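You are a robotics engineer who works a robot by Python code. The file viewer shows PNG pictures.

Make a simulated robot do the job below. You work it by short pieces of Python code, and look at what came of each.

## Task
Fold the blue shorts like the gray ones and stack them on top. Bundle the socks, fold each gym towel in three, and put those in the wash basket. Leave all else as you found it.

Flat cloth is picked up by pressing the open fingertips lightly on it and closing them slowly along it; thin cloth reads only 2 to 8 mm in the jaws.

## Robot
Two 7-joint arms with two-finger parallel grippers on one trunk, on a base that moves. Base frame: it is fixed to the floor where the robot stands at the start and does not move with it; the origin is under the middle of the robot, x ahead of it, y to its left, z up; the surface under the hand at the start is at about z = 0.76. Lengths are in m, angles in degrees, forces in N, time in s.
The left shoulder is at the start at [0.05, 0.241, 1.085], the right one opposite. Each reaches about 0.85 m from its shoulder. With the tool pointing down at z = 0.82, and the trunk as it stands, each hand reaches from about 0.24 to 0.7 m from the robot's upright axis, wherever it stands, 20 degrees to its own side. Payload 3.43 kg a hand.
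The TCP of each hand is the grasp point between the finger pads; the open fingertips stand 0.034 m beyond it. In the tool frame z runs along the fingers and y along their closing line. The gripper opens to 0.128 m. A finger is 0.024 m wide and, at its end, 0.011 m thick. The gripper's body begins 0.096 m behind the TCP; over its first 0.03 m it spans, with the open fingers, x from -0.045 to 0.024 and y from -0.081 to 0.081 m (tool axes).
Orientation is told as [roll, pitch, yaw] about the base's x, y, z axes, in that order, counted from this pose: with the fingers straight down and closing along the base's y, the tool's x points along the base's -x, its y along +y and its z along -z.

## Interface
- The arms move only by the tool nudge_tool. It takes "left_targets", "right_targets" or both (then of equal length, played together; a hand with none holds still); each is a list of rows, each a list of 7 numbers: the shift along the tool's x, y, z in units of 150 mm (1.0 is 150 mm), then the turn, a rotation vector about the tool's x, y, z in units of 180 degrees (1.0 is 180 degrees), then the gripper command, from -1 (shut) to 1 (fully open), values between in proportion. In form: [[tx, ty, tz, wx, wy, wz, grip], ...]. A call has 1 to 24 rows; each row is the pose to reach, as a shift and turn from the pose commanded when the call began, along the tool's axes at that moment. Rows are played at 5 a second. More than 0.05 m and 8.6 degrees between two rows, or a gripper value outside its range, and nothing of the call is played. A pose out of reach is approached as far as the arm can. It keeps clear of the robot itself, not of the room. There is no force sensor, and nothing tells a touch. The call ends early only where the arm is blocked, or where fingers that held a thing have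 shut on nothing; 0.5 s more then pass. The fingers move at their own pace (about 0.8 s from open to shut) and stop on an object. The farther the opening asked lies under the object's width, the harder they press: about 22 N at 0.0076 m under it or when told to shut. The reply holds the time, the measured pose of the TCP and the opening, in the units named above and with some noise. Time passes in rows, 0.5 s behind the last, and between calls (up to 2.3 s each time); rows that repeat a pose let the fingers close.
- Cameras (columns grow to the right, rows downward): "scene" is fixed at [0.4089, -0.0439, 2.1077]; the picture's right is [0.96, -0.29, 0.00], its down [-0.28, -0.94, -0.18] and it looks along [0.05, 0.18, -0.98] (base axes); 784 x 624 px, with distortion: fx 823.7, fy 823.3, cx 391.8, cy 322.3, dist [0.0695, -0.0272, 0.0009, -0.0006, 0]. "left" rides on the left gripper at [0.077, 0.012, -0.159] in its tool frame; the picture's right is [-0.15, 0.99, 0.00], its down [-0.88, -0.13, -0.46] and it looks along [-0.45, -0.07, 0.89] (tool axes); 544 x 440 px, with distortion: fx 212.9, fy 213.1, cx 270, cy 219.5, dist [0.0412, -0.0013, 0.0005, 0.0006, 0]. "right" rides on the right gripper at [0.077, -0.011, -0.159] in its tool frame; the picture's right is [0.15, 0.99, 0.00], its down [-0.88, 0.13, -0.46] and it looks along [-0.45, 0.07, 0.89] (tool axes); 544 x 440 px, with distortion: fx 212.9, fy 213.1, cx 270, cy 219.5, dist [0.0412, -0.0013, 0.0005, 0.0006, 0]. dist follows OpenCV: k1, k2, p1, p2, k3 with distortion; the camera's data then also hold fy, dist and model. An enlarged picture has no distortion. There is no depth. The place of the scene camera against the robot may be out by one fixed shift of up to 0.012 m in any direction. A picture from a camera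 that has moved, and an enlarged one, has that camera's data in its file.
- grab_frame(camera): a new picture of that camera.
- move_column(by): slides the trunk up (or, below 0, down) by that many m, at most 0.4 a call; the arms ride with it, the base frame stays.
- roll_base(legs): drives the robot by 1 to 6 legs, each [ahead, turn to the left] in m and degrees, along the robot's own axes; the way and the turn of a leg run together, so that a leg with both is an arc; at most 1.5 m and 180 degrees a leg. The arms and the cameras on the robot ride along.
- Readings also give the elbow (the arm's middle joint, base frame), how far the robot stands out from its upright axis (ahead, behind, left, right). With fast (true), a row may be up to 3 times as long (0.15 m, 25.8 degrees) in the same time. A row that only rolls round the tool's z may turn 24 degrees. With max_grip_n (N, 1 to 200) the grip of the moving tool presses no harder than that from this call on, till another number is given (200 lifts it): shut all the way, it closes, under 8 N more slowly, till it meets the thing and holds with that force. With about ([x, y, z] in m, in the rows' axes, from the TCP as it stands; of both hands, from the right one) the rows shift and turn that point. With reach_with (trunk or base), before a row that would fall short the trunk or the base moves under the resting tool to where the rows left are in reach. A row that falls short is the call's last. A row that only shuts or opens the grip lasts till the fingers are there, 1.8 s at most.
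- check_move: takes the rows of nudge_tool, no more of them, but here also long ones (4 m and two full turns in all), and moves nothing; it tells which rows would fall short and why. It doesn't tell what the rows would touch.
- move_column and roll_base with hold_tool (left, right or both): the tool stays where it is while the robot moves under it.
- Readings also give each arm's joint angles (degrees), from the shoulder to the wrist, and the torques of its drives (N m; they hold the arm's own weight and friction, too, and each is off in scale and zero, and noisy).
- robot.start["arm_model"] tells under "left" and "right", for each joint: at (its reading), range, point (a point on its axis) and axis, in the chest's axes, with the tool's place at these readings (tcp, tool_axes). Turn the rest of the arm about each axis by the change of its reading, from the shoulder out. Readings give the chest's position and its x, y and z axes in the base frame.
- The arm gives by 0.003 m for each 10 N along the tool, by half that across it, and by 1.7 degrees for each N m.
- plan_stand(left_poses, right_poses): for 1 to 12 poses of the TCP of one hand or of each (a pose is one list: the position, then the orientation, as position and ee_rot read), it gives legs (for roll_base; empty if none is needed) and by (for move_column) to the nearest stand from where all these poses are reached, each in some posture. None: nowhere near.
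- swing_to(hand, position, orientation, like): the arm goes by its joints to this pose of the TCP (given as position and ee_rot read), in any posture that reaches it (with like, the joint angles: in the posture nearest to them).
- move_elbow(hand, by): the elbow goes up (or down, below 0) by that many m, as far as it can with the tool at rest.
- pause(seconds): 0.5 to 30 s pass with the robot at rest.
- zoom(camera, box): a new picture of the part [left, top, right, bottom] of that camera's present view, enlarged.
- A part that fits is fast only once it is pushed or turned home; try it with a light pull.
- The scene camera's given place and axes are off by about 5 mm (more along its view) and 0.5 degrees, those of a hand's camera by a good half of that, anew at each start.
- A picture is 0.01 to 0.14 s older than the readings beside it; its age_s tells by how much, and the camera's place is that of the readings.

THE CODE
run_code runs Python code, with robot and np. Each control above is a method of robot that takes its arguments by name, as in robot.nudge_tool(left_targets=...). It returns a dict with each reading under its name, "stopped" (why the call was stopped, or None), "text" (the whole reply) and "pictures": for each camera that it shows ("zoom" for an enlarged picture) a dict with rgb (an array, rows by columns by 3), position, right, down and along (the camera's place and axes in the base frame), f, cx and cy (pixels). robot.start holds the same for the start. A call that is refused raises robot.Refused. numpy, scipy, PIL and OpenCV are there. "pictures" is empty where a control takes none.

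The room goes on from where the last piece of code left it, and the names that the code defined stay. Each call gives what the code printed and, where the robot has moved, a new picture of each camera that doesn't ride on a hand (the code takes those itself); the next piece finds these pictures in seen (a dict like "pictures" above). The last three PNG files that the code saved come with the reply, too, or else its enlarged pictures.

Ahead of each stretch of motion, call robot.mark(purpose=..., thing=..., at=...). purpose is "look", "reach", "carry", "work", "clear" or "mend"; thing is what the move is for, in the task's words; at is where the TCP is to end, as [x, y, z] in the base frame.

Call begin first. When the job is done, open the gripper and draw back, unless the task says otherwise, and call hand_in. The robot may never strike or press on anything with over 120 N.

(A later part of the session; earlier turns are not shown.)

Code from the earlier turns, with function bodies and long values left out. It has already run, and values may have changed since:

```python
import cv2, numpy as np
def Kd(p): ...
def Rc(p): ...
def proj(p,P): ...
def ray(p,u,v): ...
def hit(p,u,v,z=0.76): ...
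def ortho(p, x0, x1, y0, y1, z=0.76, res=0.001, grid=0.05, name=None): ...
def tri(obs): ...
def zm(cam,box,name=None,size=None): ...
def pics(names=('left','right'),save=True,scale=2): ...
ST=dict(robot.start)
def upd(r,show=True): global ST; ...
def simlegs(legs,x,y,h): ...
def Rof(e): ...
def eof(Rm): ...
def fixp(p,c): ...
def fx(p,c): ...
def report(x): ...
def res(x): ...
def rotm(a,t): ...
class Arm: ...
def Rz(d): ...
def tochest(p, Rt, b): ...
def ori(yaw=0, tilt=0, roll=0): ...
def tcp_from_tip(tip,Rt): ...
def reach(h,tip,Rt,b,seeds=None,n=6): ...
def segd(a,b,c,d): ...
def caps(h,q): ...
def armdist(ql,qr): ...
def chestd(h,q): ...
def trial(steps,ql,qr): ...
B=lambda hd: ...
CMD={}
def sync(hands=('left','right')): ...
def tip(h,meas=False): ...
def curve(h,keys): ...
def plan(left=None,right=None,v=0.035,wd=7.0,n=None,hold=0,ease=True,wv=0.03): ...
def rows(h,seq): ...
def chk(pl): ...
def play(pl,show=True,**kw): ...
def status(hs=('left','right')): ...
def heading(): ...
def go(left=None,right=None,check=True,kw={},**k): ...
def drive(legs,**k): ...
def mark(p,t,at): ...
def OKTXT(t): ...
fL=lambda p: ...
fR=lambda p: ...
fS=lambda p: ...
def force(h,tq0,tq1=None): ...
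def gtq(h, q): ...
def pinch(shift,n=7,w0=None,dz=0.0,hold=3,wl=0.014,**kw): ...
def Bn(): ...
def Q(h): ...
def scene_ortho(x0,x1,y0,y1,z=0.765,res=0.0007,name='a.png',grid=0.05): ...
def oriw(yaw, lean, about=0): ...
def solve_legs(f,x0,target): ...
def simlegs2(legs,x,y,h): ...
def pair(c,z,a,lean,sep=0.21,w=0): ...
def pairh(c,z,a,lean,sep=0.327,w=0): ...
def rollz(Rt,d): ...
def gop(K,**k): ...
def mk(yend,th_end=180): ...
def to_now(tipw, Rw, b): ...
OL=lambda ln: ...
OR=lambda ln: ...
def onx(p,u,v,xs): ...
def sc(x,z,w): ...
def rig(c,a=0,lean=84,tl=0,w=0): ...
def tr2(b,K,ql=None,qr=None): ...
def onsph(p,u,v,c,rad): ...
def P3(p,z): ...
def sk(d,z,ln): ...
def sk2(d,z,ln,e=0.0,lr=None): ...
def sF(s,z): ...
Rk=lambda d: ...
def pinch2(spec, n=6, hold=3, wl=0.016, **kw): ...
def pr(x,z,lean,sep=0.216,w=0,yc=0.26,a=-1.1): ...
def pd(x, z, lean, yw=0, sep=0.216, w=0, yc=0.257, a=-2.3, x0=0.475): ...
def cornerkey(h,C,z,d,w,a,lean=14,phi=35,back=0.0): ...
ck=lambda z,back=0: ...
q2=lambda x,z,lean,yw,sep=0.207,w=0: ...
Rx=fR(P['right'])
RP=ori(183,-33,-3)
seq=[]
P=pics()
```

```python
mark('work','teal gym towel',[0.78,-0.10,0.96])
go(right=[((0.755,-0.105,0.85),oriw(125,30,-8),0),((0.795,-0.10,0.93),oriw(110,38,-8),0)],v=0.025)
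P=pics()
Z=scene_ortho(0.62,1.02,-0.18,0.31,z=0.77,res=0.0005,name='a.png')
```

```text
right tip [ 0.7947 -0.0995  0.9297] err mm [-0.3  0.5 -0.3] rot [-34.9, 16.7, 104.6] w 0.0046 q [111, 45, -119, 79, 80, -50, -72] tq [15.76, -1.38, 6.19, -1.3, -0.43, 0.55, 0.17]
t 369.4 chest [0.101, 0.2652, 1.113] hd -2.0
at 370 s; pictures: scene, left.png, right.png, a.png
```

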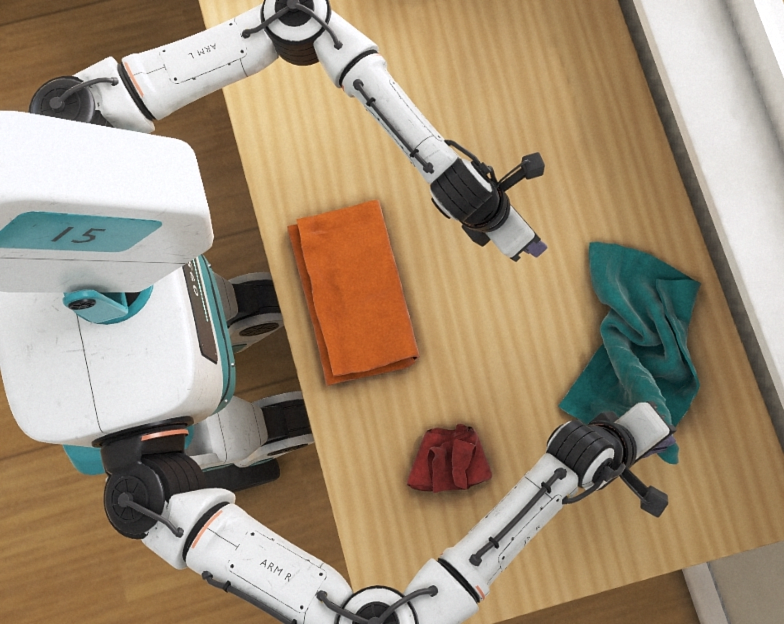

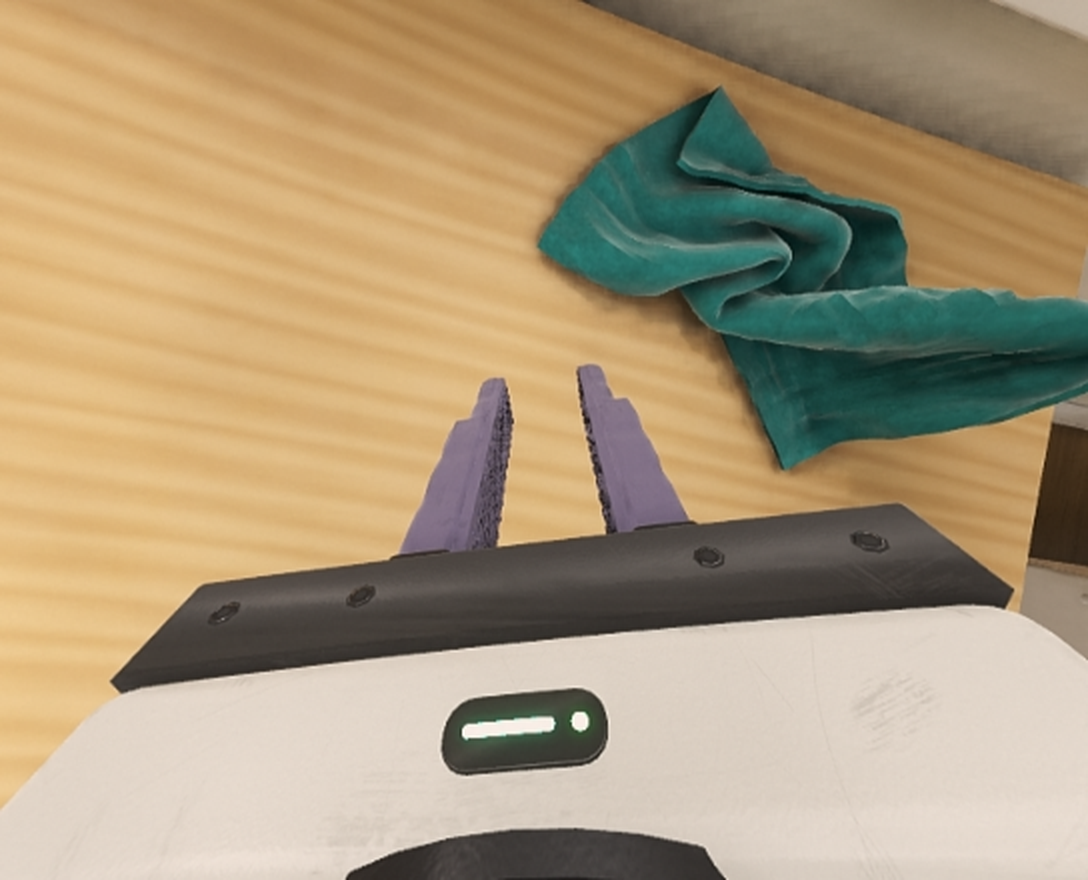

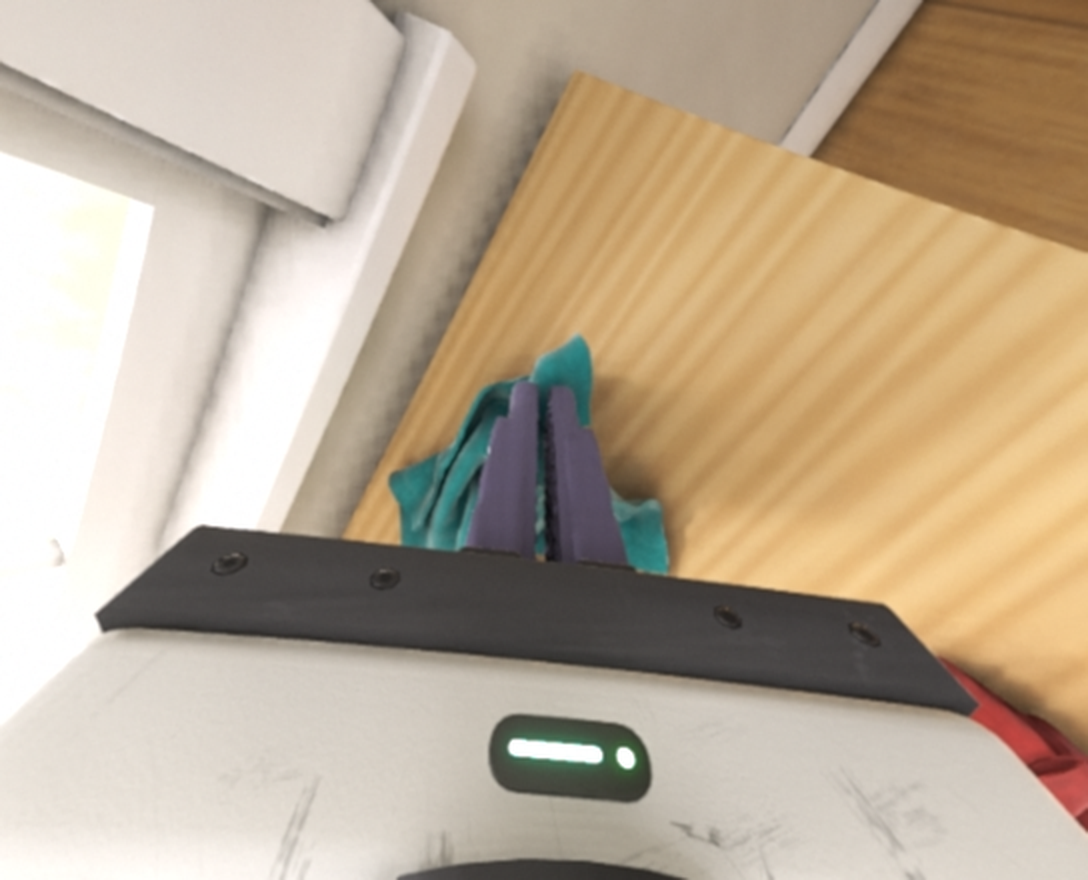

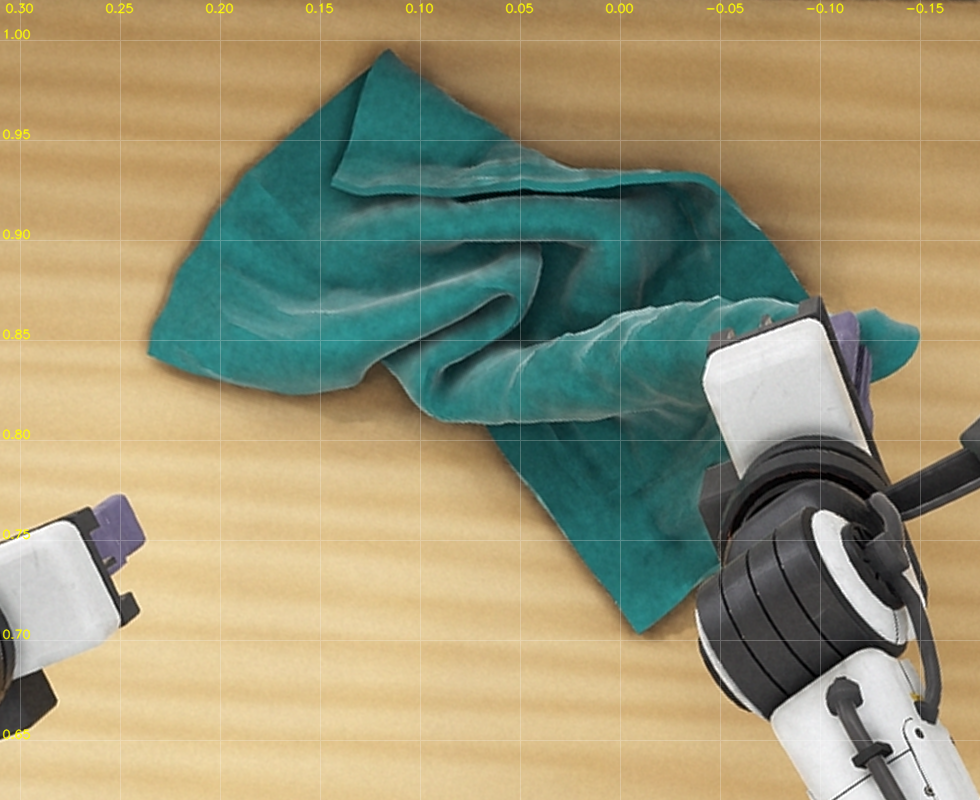

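```python
Lx=fL(P['left']); print('P1',tri([(Z,*proj(Z,[[0.7035,-0.0095,0.77]])[0]),(Lx,785/2,470/2)]),hit(Lx,785/2,470/2,0.763))
b=Bn(); b3=(b[0],b[1],b[2]-16,b[3])
ql=np.array(ST['left_joint angles']);qr=np.array(ST['right_joint angles'])
RQ=ori(-52,33); hold=(tip('right'),CMD['right'][1])
hl=((0.712,0.02,0.83),RQ); l1=to_now(*hl,b3); print(l1[0])
trial([(b,((0.73,0.22,0.87),oriw(-100,30,-25)),hold),(b,l1,hold),(b3,hl,hold),(b3,((0.733,-0.008,0.77),RQ),hold),(b3,((0.74,0.0,0.77),RQ),hold),
       (b3,((0.75,0.04,0.92),oriw(-85,38,-25)),((0.74,-0.14,0.98),oriw(85,42,-15))),(b3,*[k[:2] for k in pair((0.72,0.03),1.29,-18,55,0.21)])],ql,qr)
```

```text
P1 (array([ 0.70425461, -0.00952594,  0.76632788]), [array([-0. ,  0.1]), array([-0. , -0.1])]) [ 0.70421116 -0.01246666  0.763     ]
[0.75591718 0.19791306 0.83      ]
hd -2.0 L [0.73 0.22 0.87] [ 86  13 -86  77  65 -70 -31] 0.0 R [ 0.8  -0.1   0.93] [ 111   45 -119   78   81  -51  -72] 0.0 (np.float64(0.226), 'bar', 'bar') (np.float64(0.205), 'fore') (np.float64(0.265), 'fore') span 0.332
hd -2.0 L [0.76 0.2  0.83] [ 75  10 -75  68  59 -64  24] 0.0 R [ 0.8  -0.1   0.93] [ 111   45 -119   78   81  -51  -72] 0.0 (np.float64(0.215), 'bar', 'bar') (np.float64(0.191), 'fore') (np.float64(0.265), 'fore') span 0.317
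hd -18.0 L [0.71 0.02 0.83] [ 75  10 -75  68  59 -64  24] 0.0 R [ 0.8  -0.1   0.93] [ 102   16 -110   52   91  -50  -87] 0.0 (np.float64(0.084), 'bar', 'bar') (np.float64(0.191), 'fore') (np.float64(0.208), 'fore') span 0.177
hd -18.0 L [ 0.73 -0.01  0.77] [ 71   0 -77  49  59 -55  16] 0.0 R [ 0.8  -0.1   0.93] [ 102   16 -110   52   91  -50  -87] 0.0 (np.float64(0.089), 'bar', 'bar') (np.float64(0.168), 'fore') (np.float64(0.208), 'fore') span 0.195
hd -18.0 L [0.74 0.   0.77] [ 71   1 -76  49  60 -55  14] 0.0 R [ 0.8  -0.1   0.93] [ 102   16 -110   52   91  -50  -87] 0.0 (np.float64(0.094), 'bar', 'bar') (np.float64(0.17), 'fore') (np.float64(0.208), 'fore') span 0.197
hd -18.0 L [0.75 0.04 0.92] [ 89   7 -84  68  55 -73  -2] 0.0 R [ 0.74 -0.14  0.98] [ 110   30 -112   75   79  -53  -50] 0.0 (np.float64(0.099), 'bar', 'bar') (np.float64(0.194), 'fore') (np.float64(0.23), 'fore') span 0.19
hd -18.0 L [0.75 0.13 1.29] [122  12 -74  64  65 -89 -41] 0.0 R [ 0.69 -0.07  1.29] [ 137   22 -101   70   87  -74  -41] 0.0 (np.float64(0.12), 'bar', 'bar') (np.float64(0.162), 'fore') (np.float64(0.158), 'fore') span 0.21
at 370 s; pictures: none, as the robot has not moved
```

```python
mark('reach','teal gym towel',[0.733,-0.002,0.798])
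go(left=[((0.735,0.225,0.875),oriw(-105,30,-25),0.034),(l1[0],l1[1],0.034)],v=0.035)
drive([[0,-16]],hold_tool='right')
P=pics(('left',))
Lx=fL(P['left'])
ortho(Lx,0.66,0.84,-0.1,0.1,z=0.763,res=0.0003,name='a.png',grid=0.025)
```

```text
left tip [0.7556 0.1977 0.8306] err mm [-0.3 -0.2  0.6] rot [-0.2, -33.0, -36.0] w 0.0331 q [76, 10, -78, 68, 61, -63, 24] tq [16.71, -0.17, 5.26, 2.06, -0.28, 0.77, 0.03]
t 374.0 chest [0.1011, 0.2653, 1.1124] hd -2.0
stopped None
left tip [0.713  0.0228 0.8306] err mm [0. 0. 0.] rot [0.0, -32.9, -51.7] w 0.0331 q [76, 10, -77, 68, 60, -64, 24] tq [16.63, -1.31, 5.0, 1.55, -0.2, 0.6, 0.02]
right tip [ 0.7957 -0.097   0.9291] err mm [0. 0. 0.] rot [-34.8, 17.1, 104.7] w 0.0046 q [102, 16, -110, 53, 90, -50, -86] tq [18.88, -0.29, 5.72, -1.79, -0.19, 0.6, 0.09]
t 377.1 chest [0.1006, 0.2651, 1.1128] hd -17.7
at 377 s; pictures: scene, left.png, a.png
```

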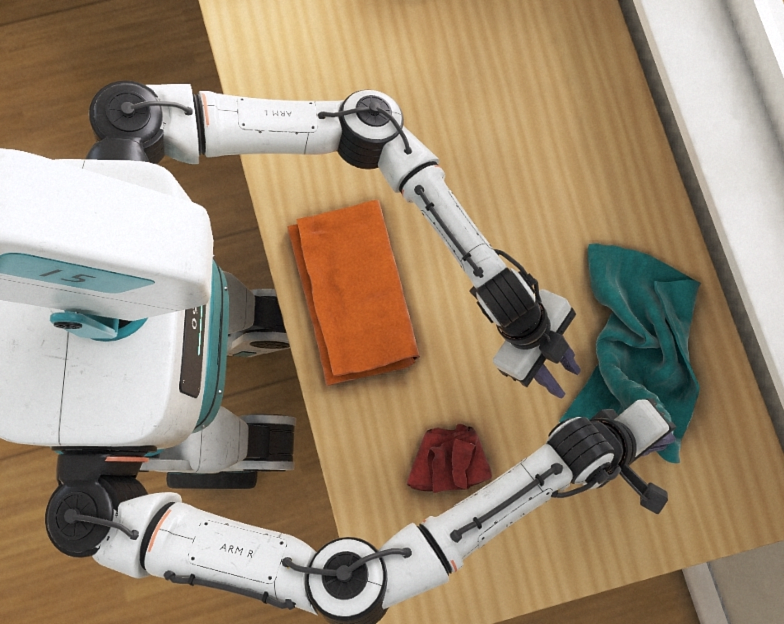

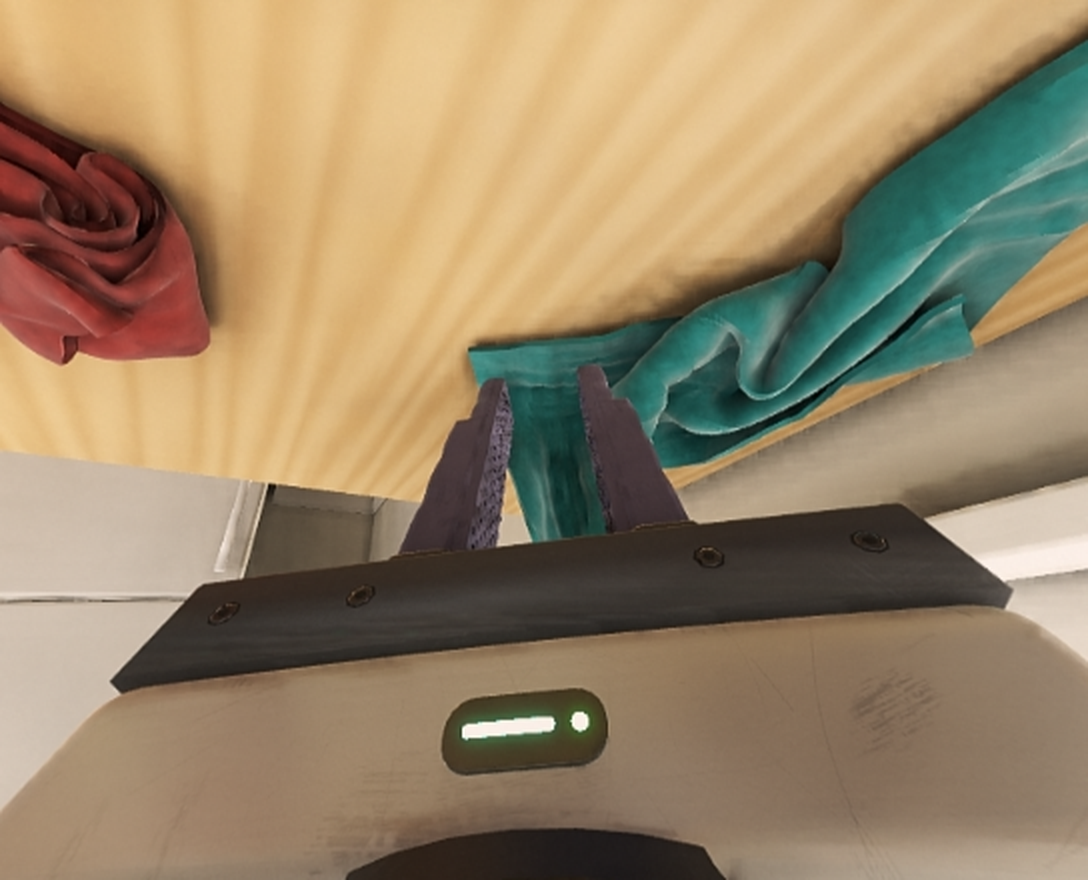

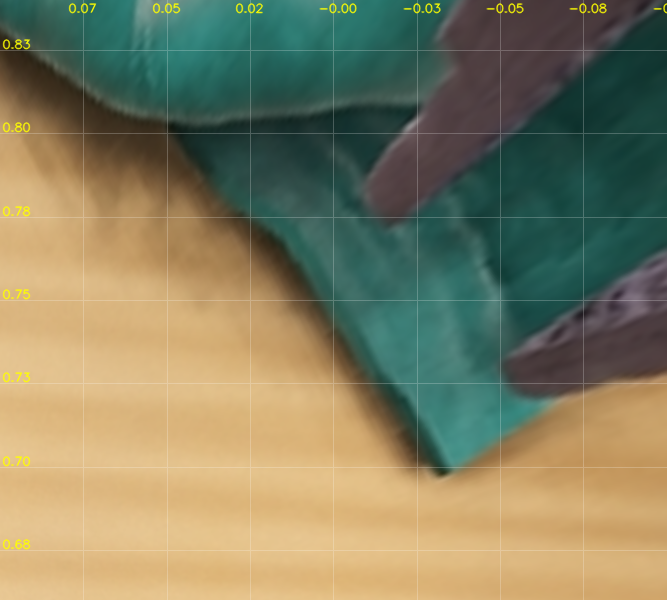

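```python
RQ=ori(-55,34)
go(left=[((0.732,-0.028,0.79),RQ,0.034),((0.7385,-0.037,0.776),RQ,0.034),((0.739,-0.038,0.767),RQ,0.034)],v=0.022)
P=pics(('left',))
```

```text
left tip [ 0.7382 -0.0388  0.7699] err mm [-0.8 -0.8  2.9] rot [-0.2, -34.3, -54.8] w 0.0331 q [73, -8, -75, 34, 64, -51, 5] tq [14.22, -1.05, 1.66, 1.91, -0.12, 0.3, 0.04]
t 379.2 chest [0.1002, 0.2654, 1.1129] hd -17.7
at 379 s; pictures: scene, left.png
```

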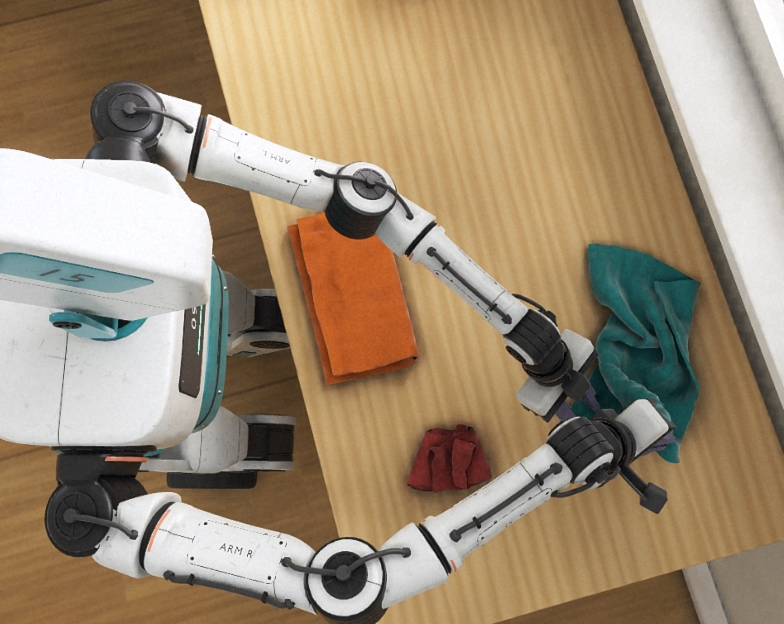

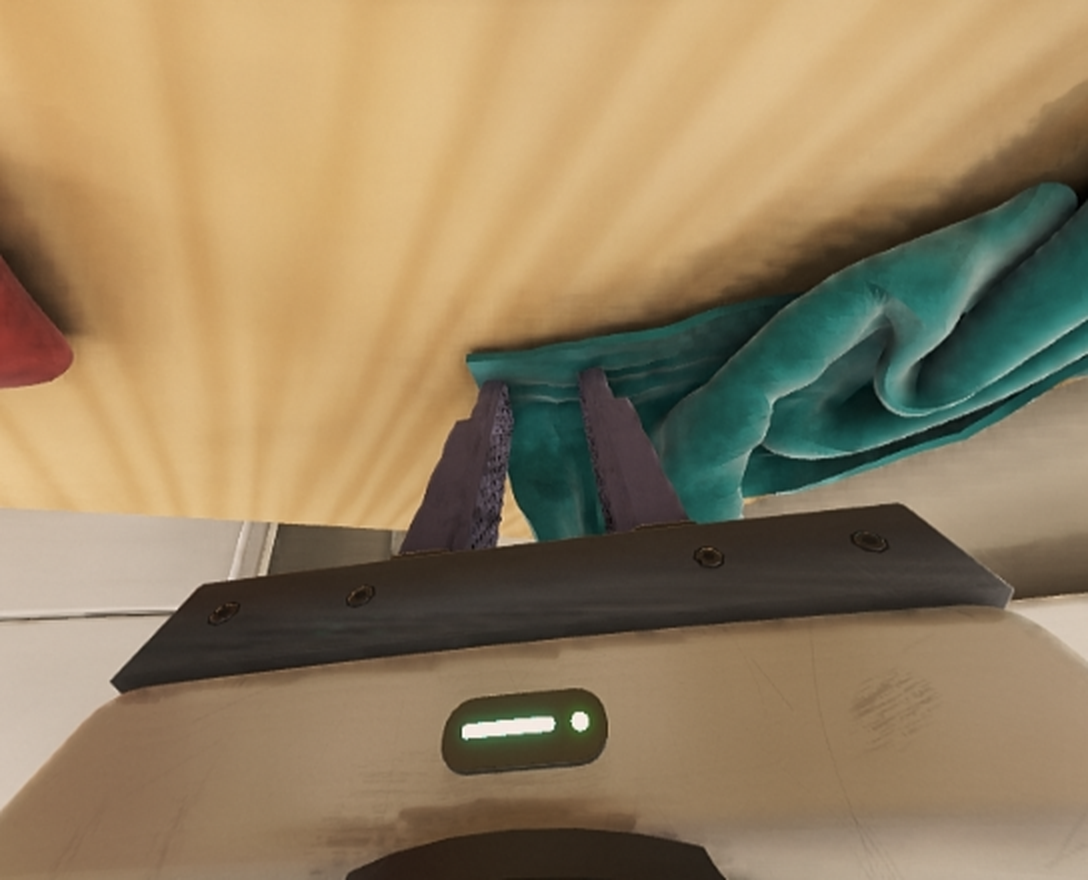

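```python
pinch2({'left':((0.7456,-0.0334,0.767),RQ)},n=6,wl=0.014)
print(ST['left_grip_width'])
if ST['left_grip_width']>0.002:
    mark('work','teal gym towel',[0.70,0.0,1.31])
    k1=(((0.748,-0.015,0.80),ori(-58,33),0),((0.785,-0.105,0.935),oriw(105,39,-10),0))
    k2=(((0.77,0.04,0.92),oriw(-88,39,-26),0),((0.735,-0.135,0.975),oriw(85,42,-15),0))
    gop([k1,k2,pair((0.735,-0.03),1.08,-18,45,sep=0.198)],v=0.028)
P=pics()
Z=fS(zm('scene',(540,220,780,560),'a.png',1.4))
```

```text
left tip [ 0.7458 -0.0343  0.7704] err mm [ 0.2 -0.9  3.4] rot [-0.1, -34.4, -55.1] w 0.0048 q [73, -8, -74, 32, 65, -50, 2] tq [14.81, -1.29, 1.92, 1.75, -0.07, 0.08, 0.05]
t 382.7 chest [0.1001, 0.2654, 1.1128] hd -17.7
0.0048
left tip [0.7651 0.0642 1.0805] err mm [-0.5  0.1  0.5] rot [45.0, -0.1, -107.8] w 0.0043 q [105, 7, -83, 66, 61, -81, -30] tq [16.37, 1.75, 4.75, -0.73, -0.8, 0.6, 0.01]
right tip [ 0.7039 -0.1241  1.0804] err mm [-0.5  0.   0.4] rot [-45.2, 0.2, 72.0] w 0.0045 q [122, 32, -110, 84, 81, -63, -35] tq [15.21, -0.39, 6.34, -2.77, -0.6, 0.48, 0.11]
t 386.3 chest [0.1007, 0.2652, 1.1132] hd -17.7
at 387 s; pictures: scene, left.png, right.png, a.png
```

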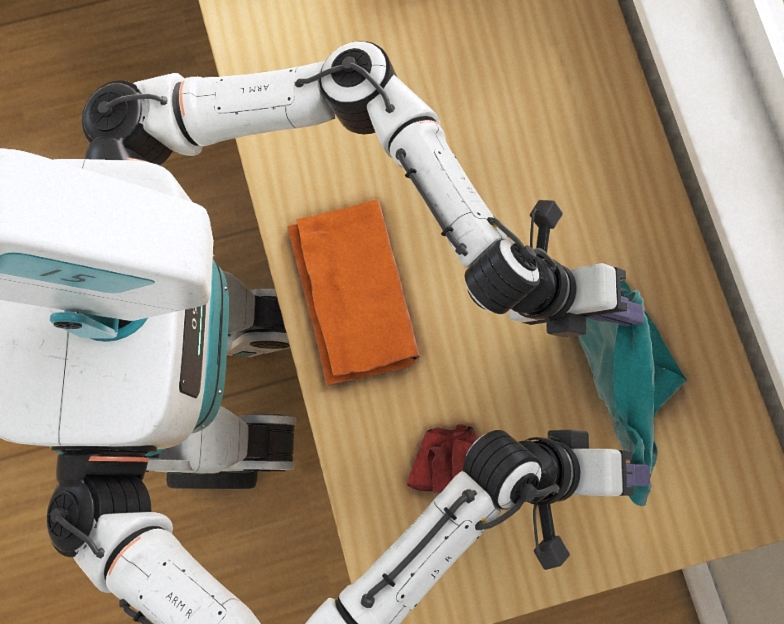

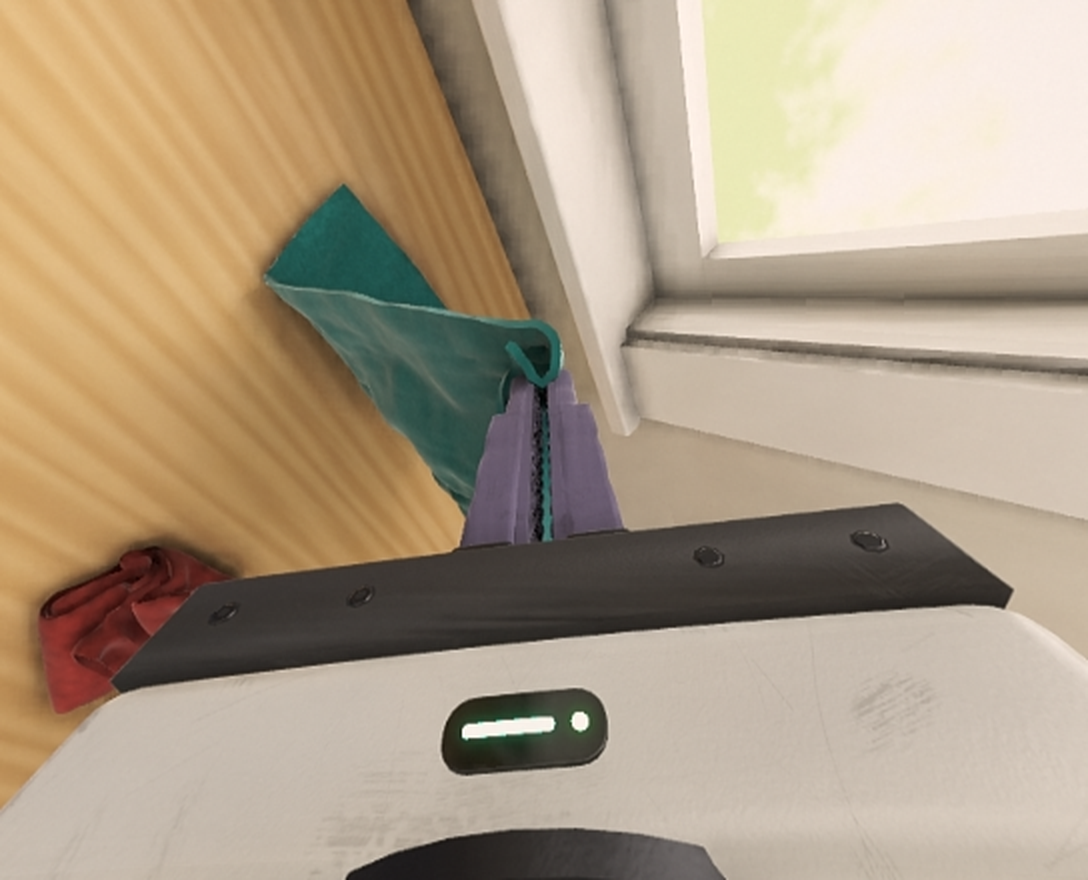

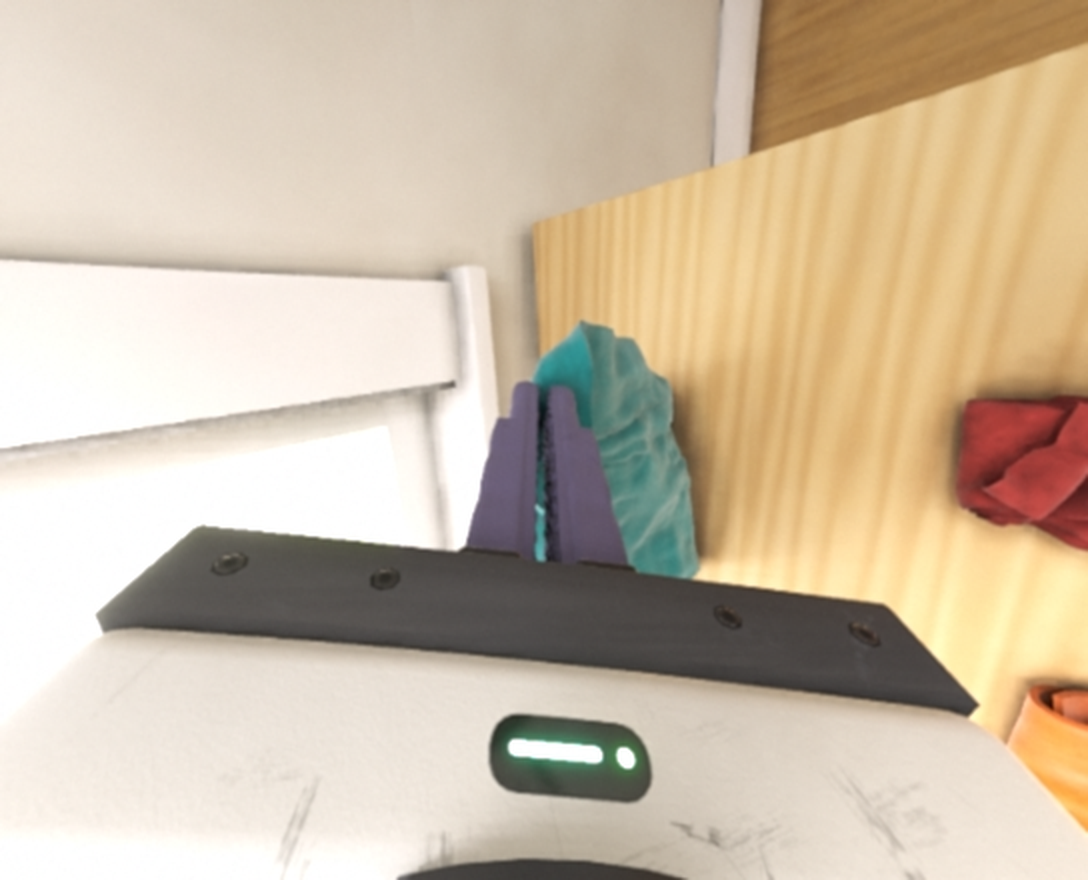

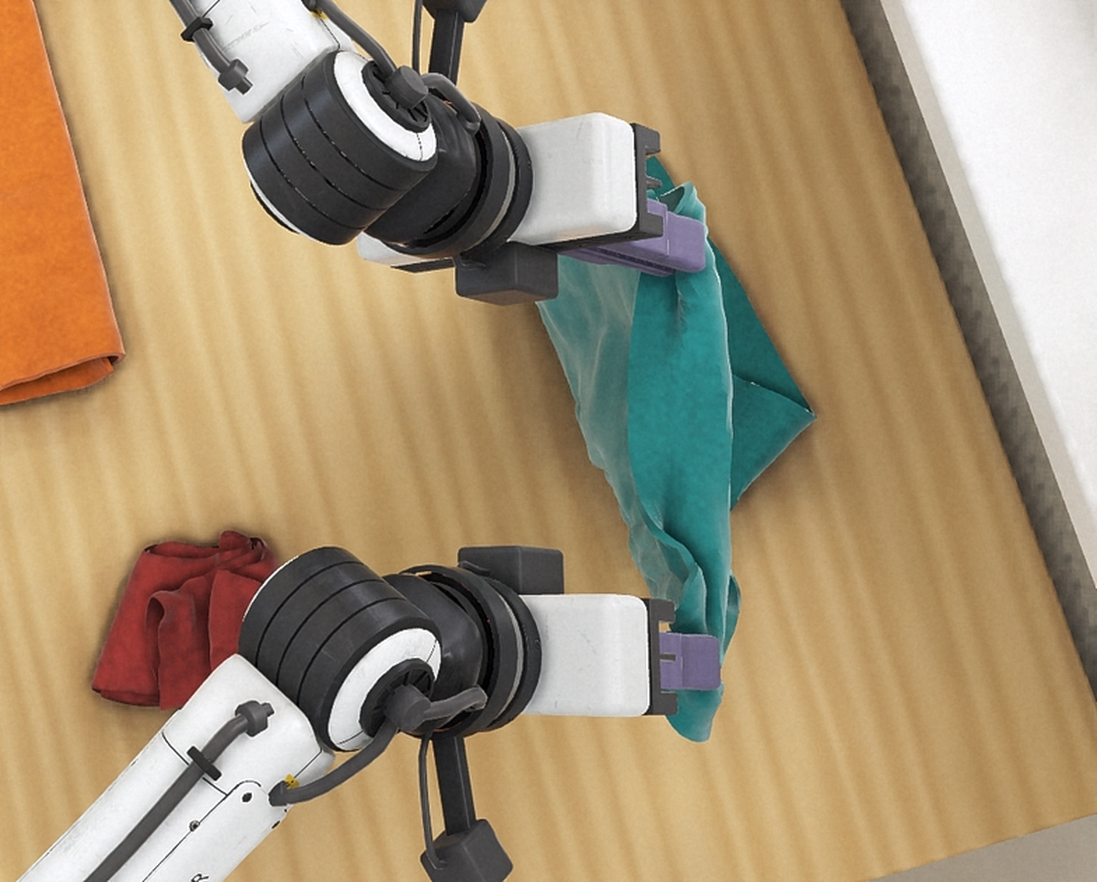

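```python
gop([pair((0.735,0.02),1.20,-18,50,sep=0.204),pair((0.712,0.065),1.31,-17.7,54,sep=0.207)],v=0.035)
P=pics()
Z=fS(zm('scene',(540,170,780,510),'a.png',1.4))
```

```text
left tip [0.7435 0.1637 1.31  ] err mm [0.1 0.1 0. ] rot [54.0, 0.1, -107.5] w 0.0043 q [125, 15, -74, 65, 68, -92, -43] tq [13.64, 2.01, 3.35, -2.1, -1.07, 0.59, -0.01]
right tip [ 0.681  -0.0334  1.3101] err mm [0.5 0.2 0.1] rot [-54.1, -0.2, 72.5] w 0.0045 q [139, 18, -101, 66, 91, -77, -41] tq [13.57, 2.1, 4.51, -3.62, -1.04, 0.3, 0.11]
t 389.2 chest [0.1008, 0.2652, 1.1134] hd -17.7
at 390 s; pictures: scene, left.png, right.png, a.png
```

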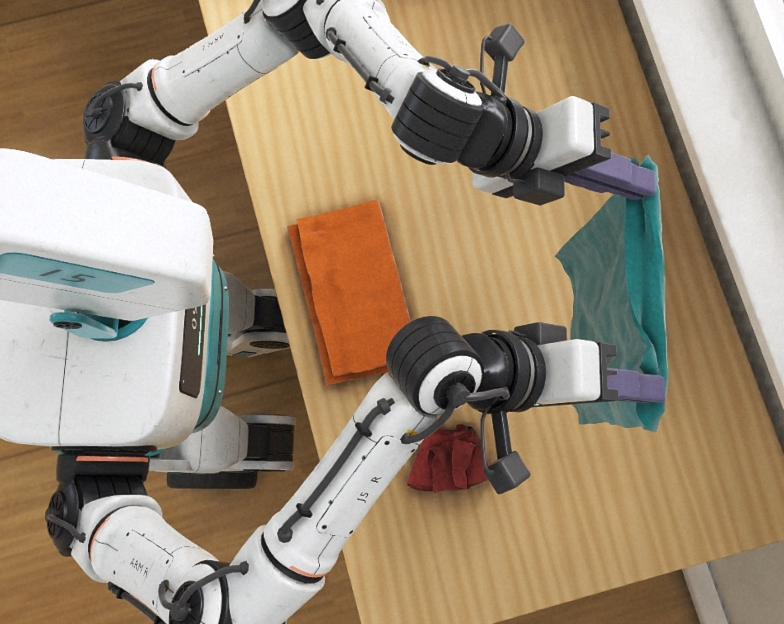

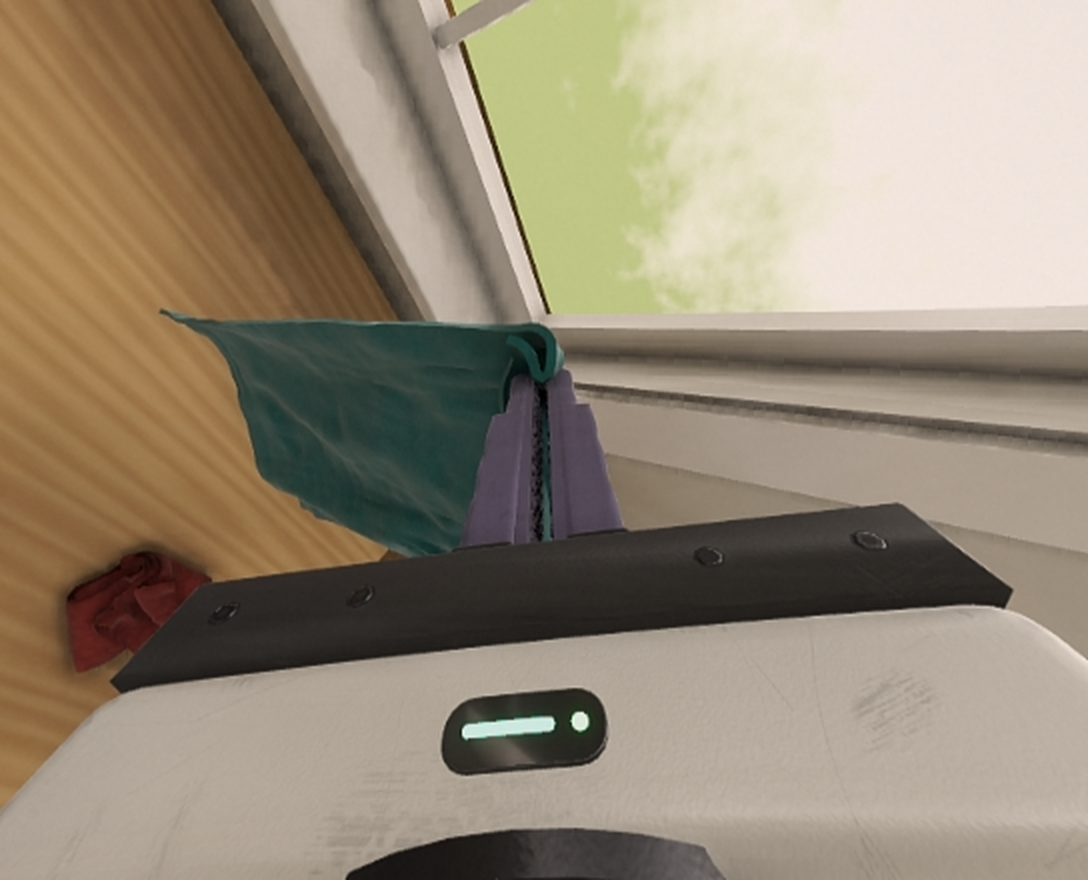

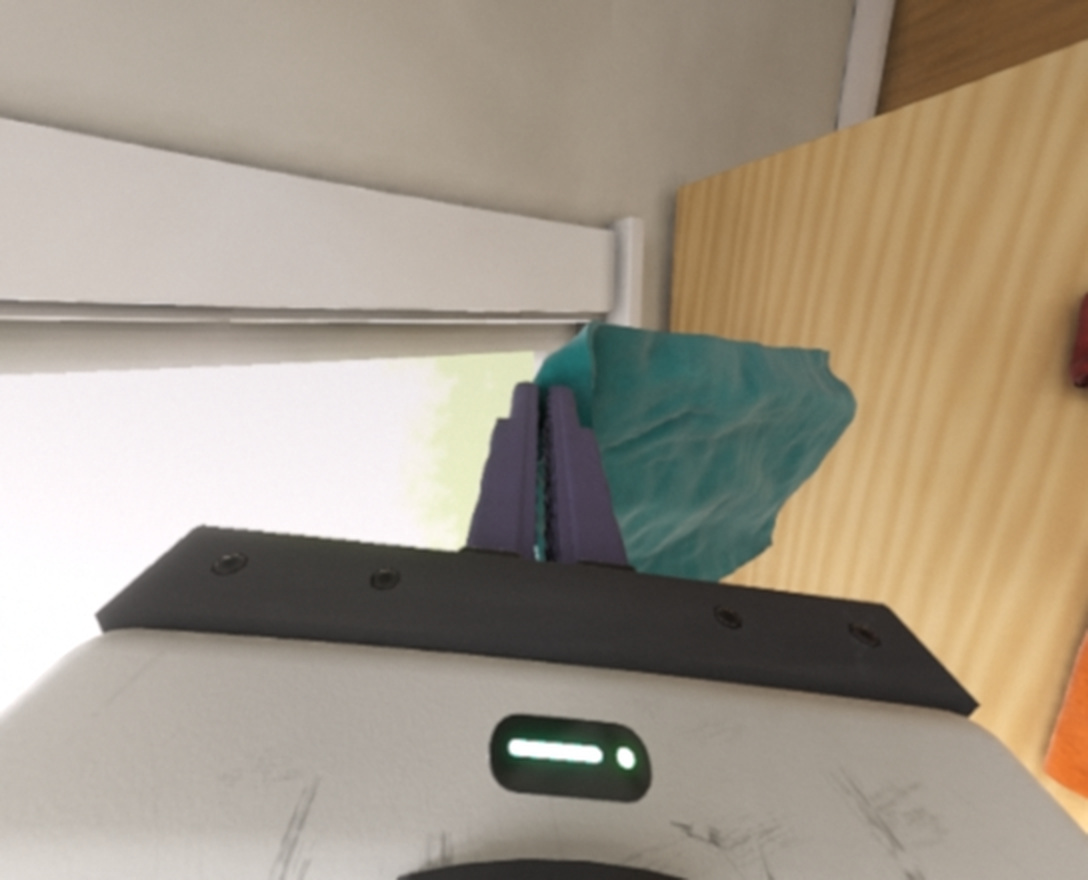

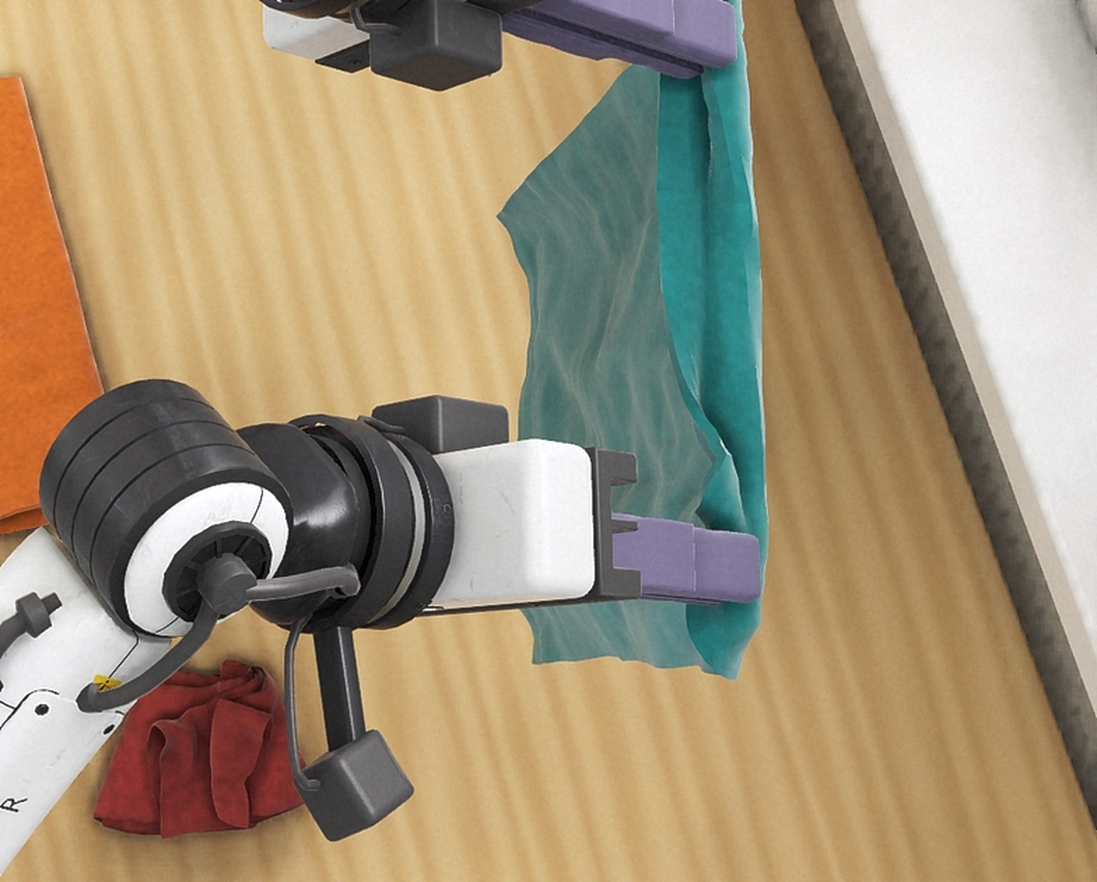

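```python
Lx=fL(P['left']);Rx=fR(P['right']);Sx=fS(seen['scene'])
print('left bottom',tri([(Lx,161/2,312/2),(Sx,556,257)])); print('right bottom',tri([(Rx,828/2,351/2),(Sx,579,423)]))
legs=solve_legs(lambda x:[[-0.12,x[0]],[x[1],0],[0,x[2]]],[-60,-0.25,80],[-0.03,0.60,0]); print(legs, simlegs2(legs[:1],*Bn()[:3]))
mark('carry','teal gym towel',[0.585,0.60,1.33])
drive(legs)
P=pics()
```

```text
left bottom (array([0.74544462, 0.20876521, 0.87204372]), [array([ 4.6, -1.2]), array([-4.8,  0.7])])
right bottom (array([ 0.6651807 , -0.04538259,  1.03028253]), [array([0.2, 0.5]), array([0.5, 0.6])])
[[-0.12, -60.15], [-0.2557, 0.0], [0.0, 77.85]] [ 2.38074030e-02  3.50036586e-01 -7.78500000e+01]
stopped None
left tip [0.6136 0.7061 1.3103] err mm [0. 0. 0.] rot [54.0, 0.0, -88.7] w 0.0043 q [125, 15, -74, 65, 68, -92, -43] tq [14.61, 1.12, 3.67, -1.73, -0.92, 0.62, 0.05]
right tip [0.6182 0.4986 1.3095] err mm [0. 0. 0.] rot [-54.0, 0.0, 91.1] w 0.0043 q [139, 17, -101, 66, 91, -77, -41] tq [12.9, 1.59, 4.39, -3.21, -0.82, 0.43, 0.11]
t 398.3 chest [-0.0277, 0.5936, 1.1134] hd 1.2
at 399 s; pictures: scene, left.png, right.png
```

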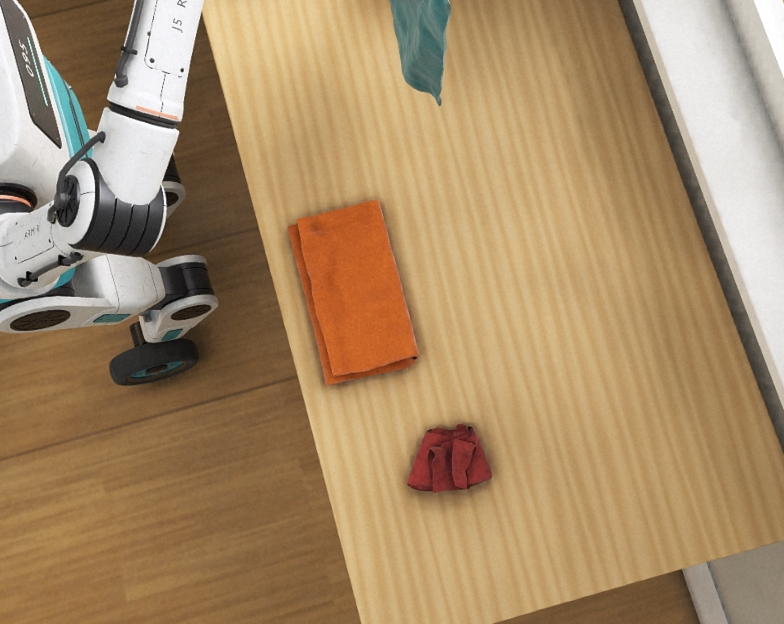

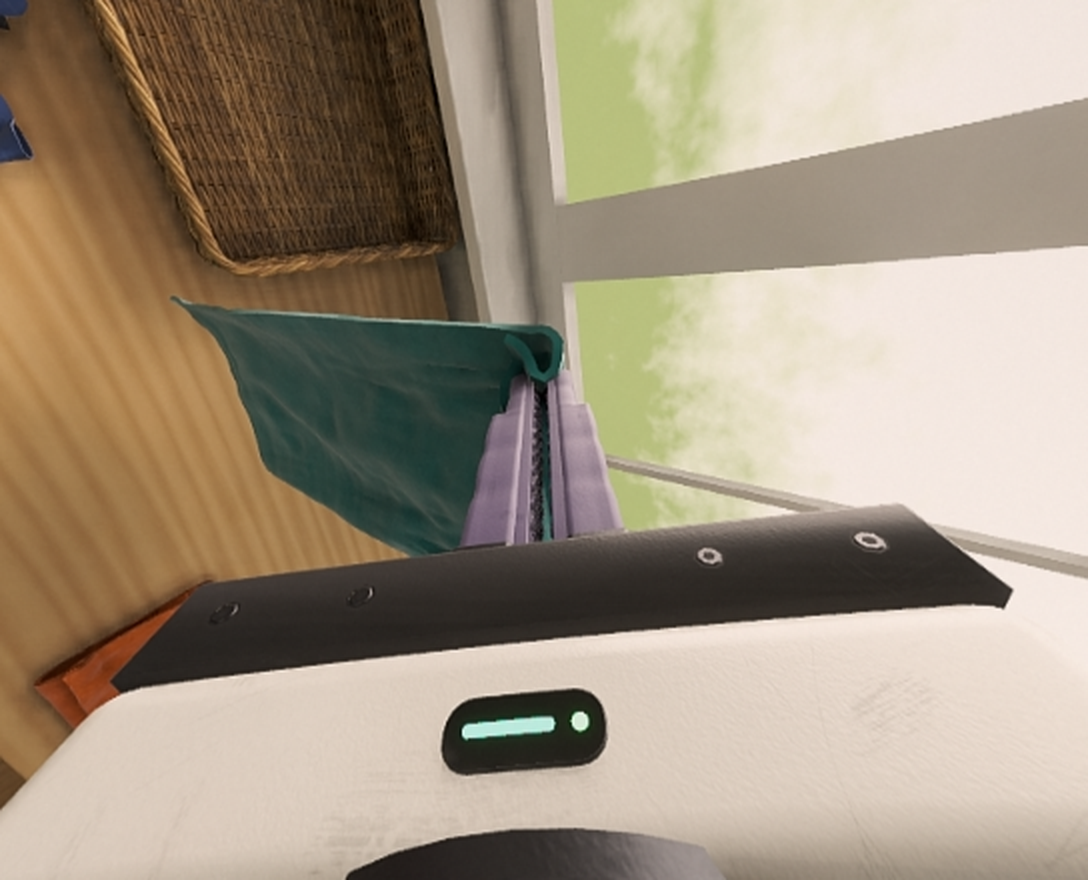

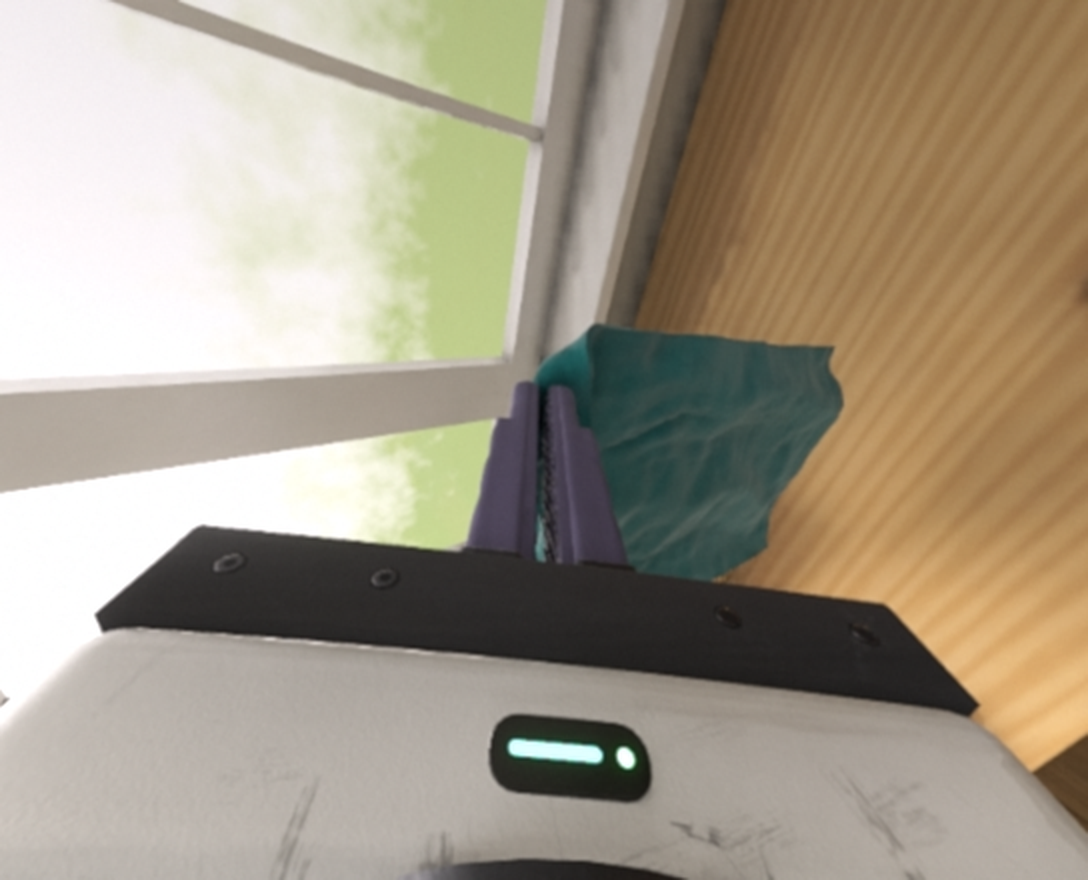

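```python
P=pics(save=False); Sx=fS(pics(('scene',),save=False)['scene']); Lx=fL(P['left']);Rx=fR(P['right'])
zl=fL(zm('left',(60,120,180,260),'a.png')); zr=fR(zm('right',(340,150,460,300),'b.png')); zs=fS(zm('scene',(370,0,490,120),'c.png'))
print('left bottom',tri([(Lx,172/2,298/2),(Rx,766/2,547/2)])); print('right bottom',tri([(Rx,833/2,348/2),(Sx,440,105)]))
```

```text
left bottom (array([0.61133908, 0.75846758, 0.88413884]), [array([ 4.9, -0.7]), array([3. , 1.6])])
right bottom (array([0.65689574, 0.50153143, 0.86991207]), [array([ 0.3, -0. ]), array([ 0.3, -0.2])])
at 402 s; pictures: a.png, b.png, c.png
```

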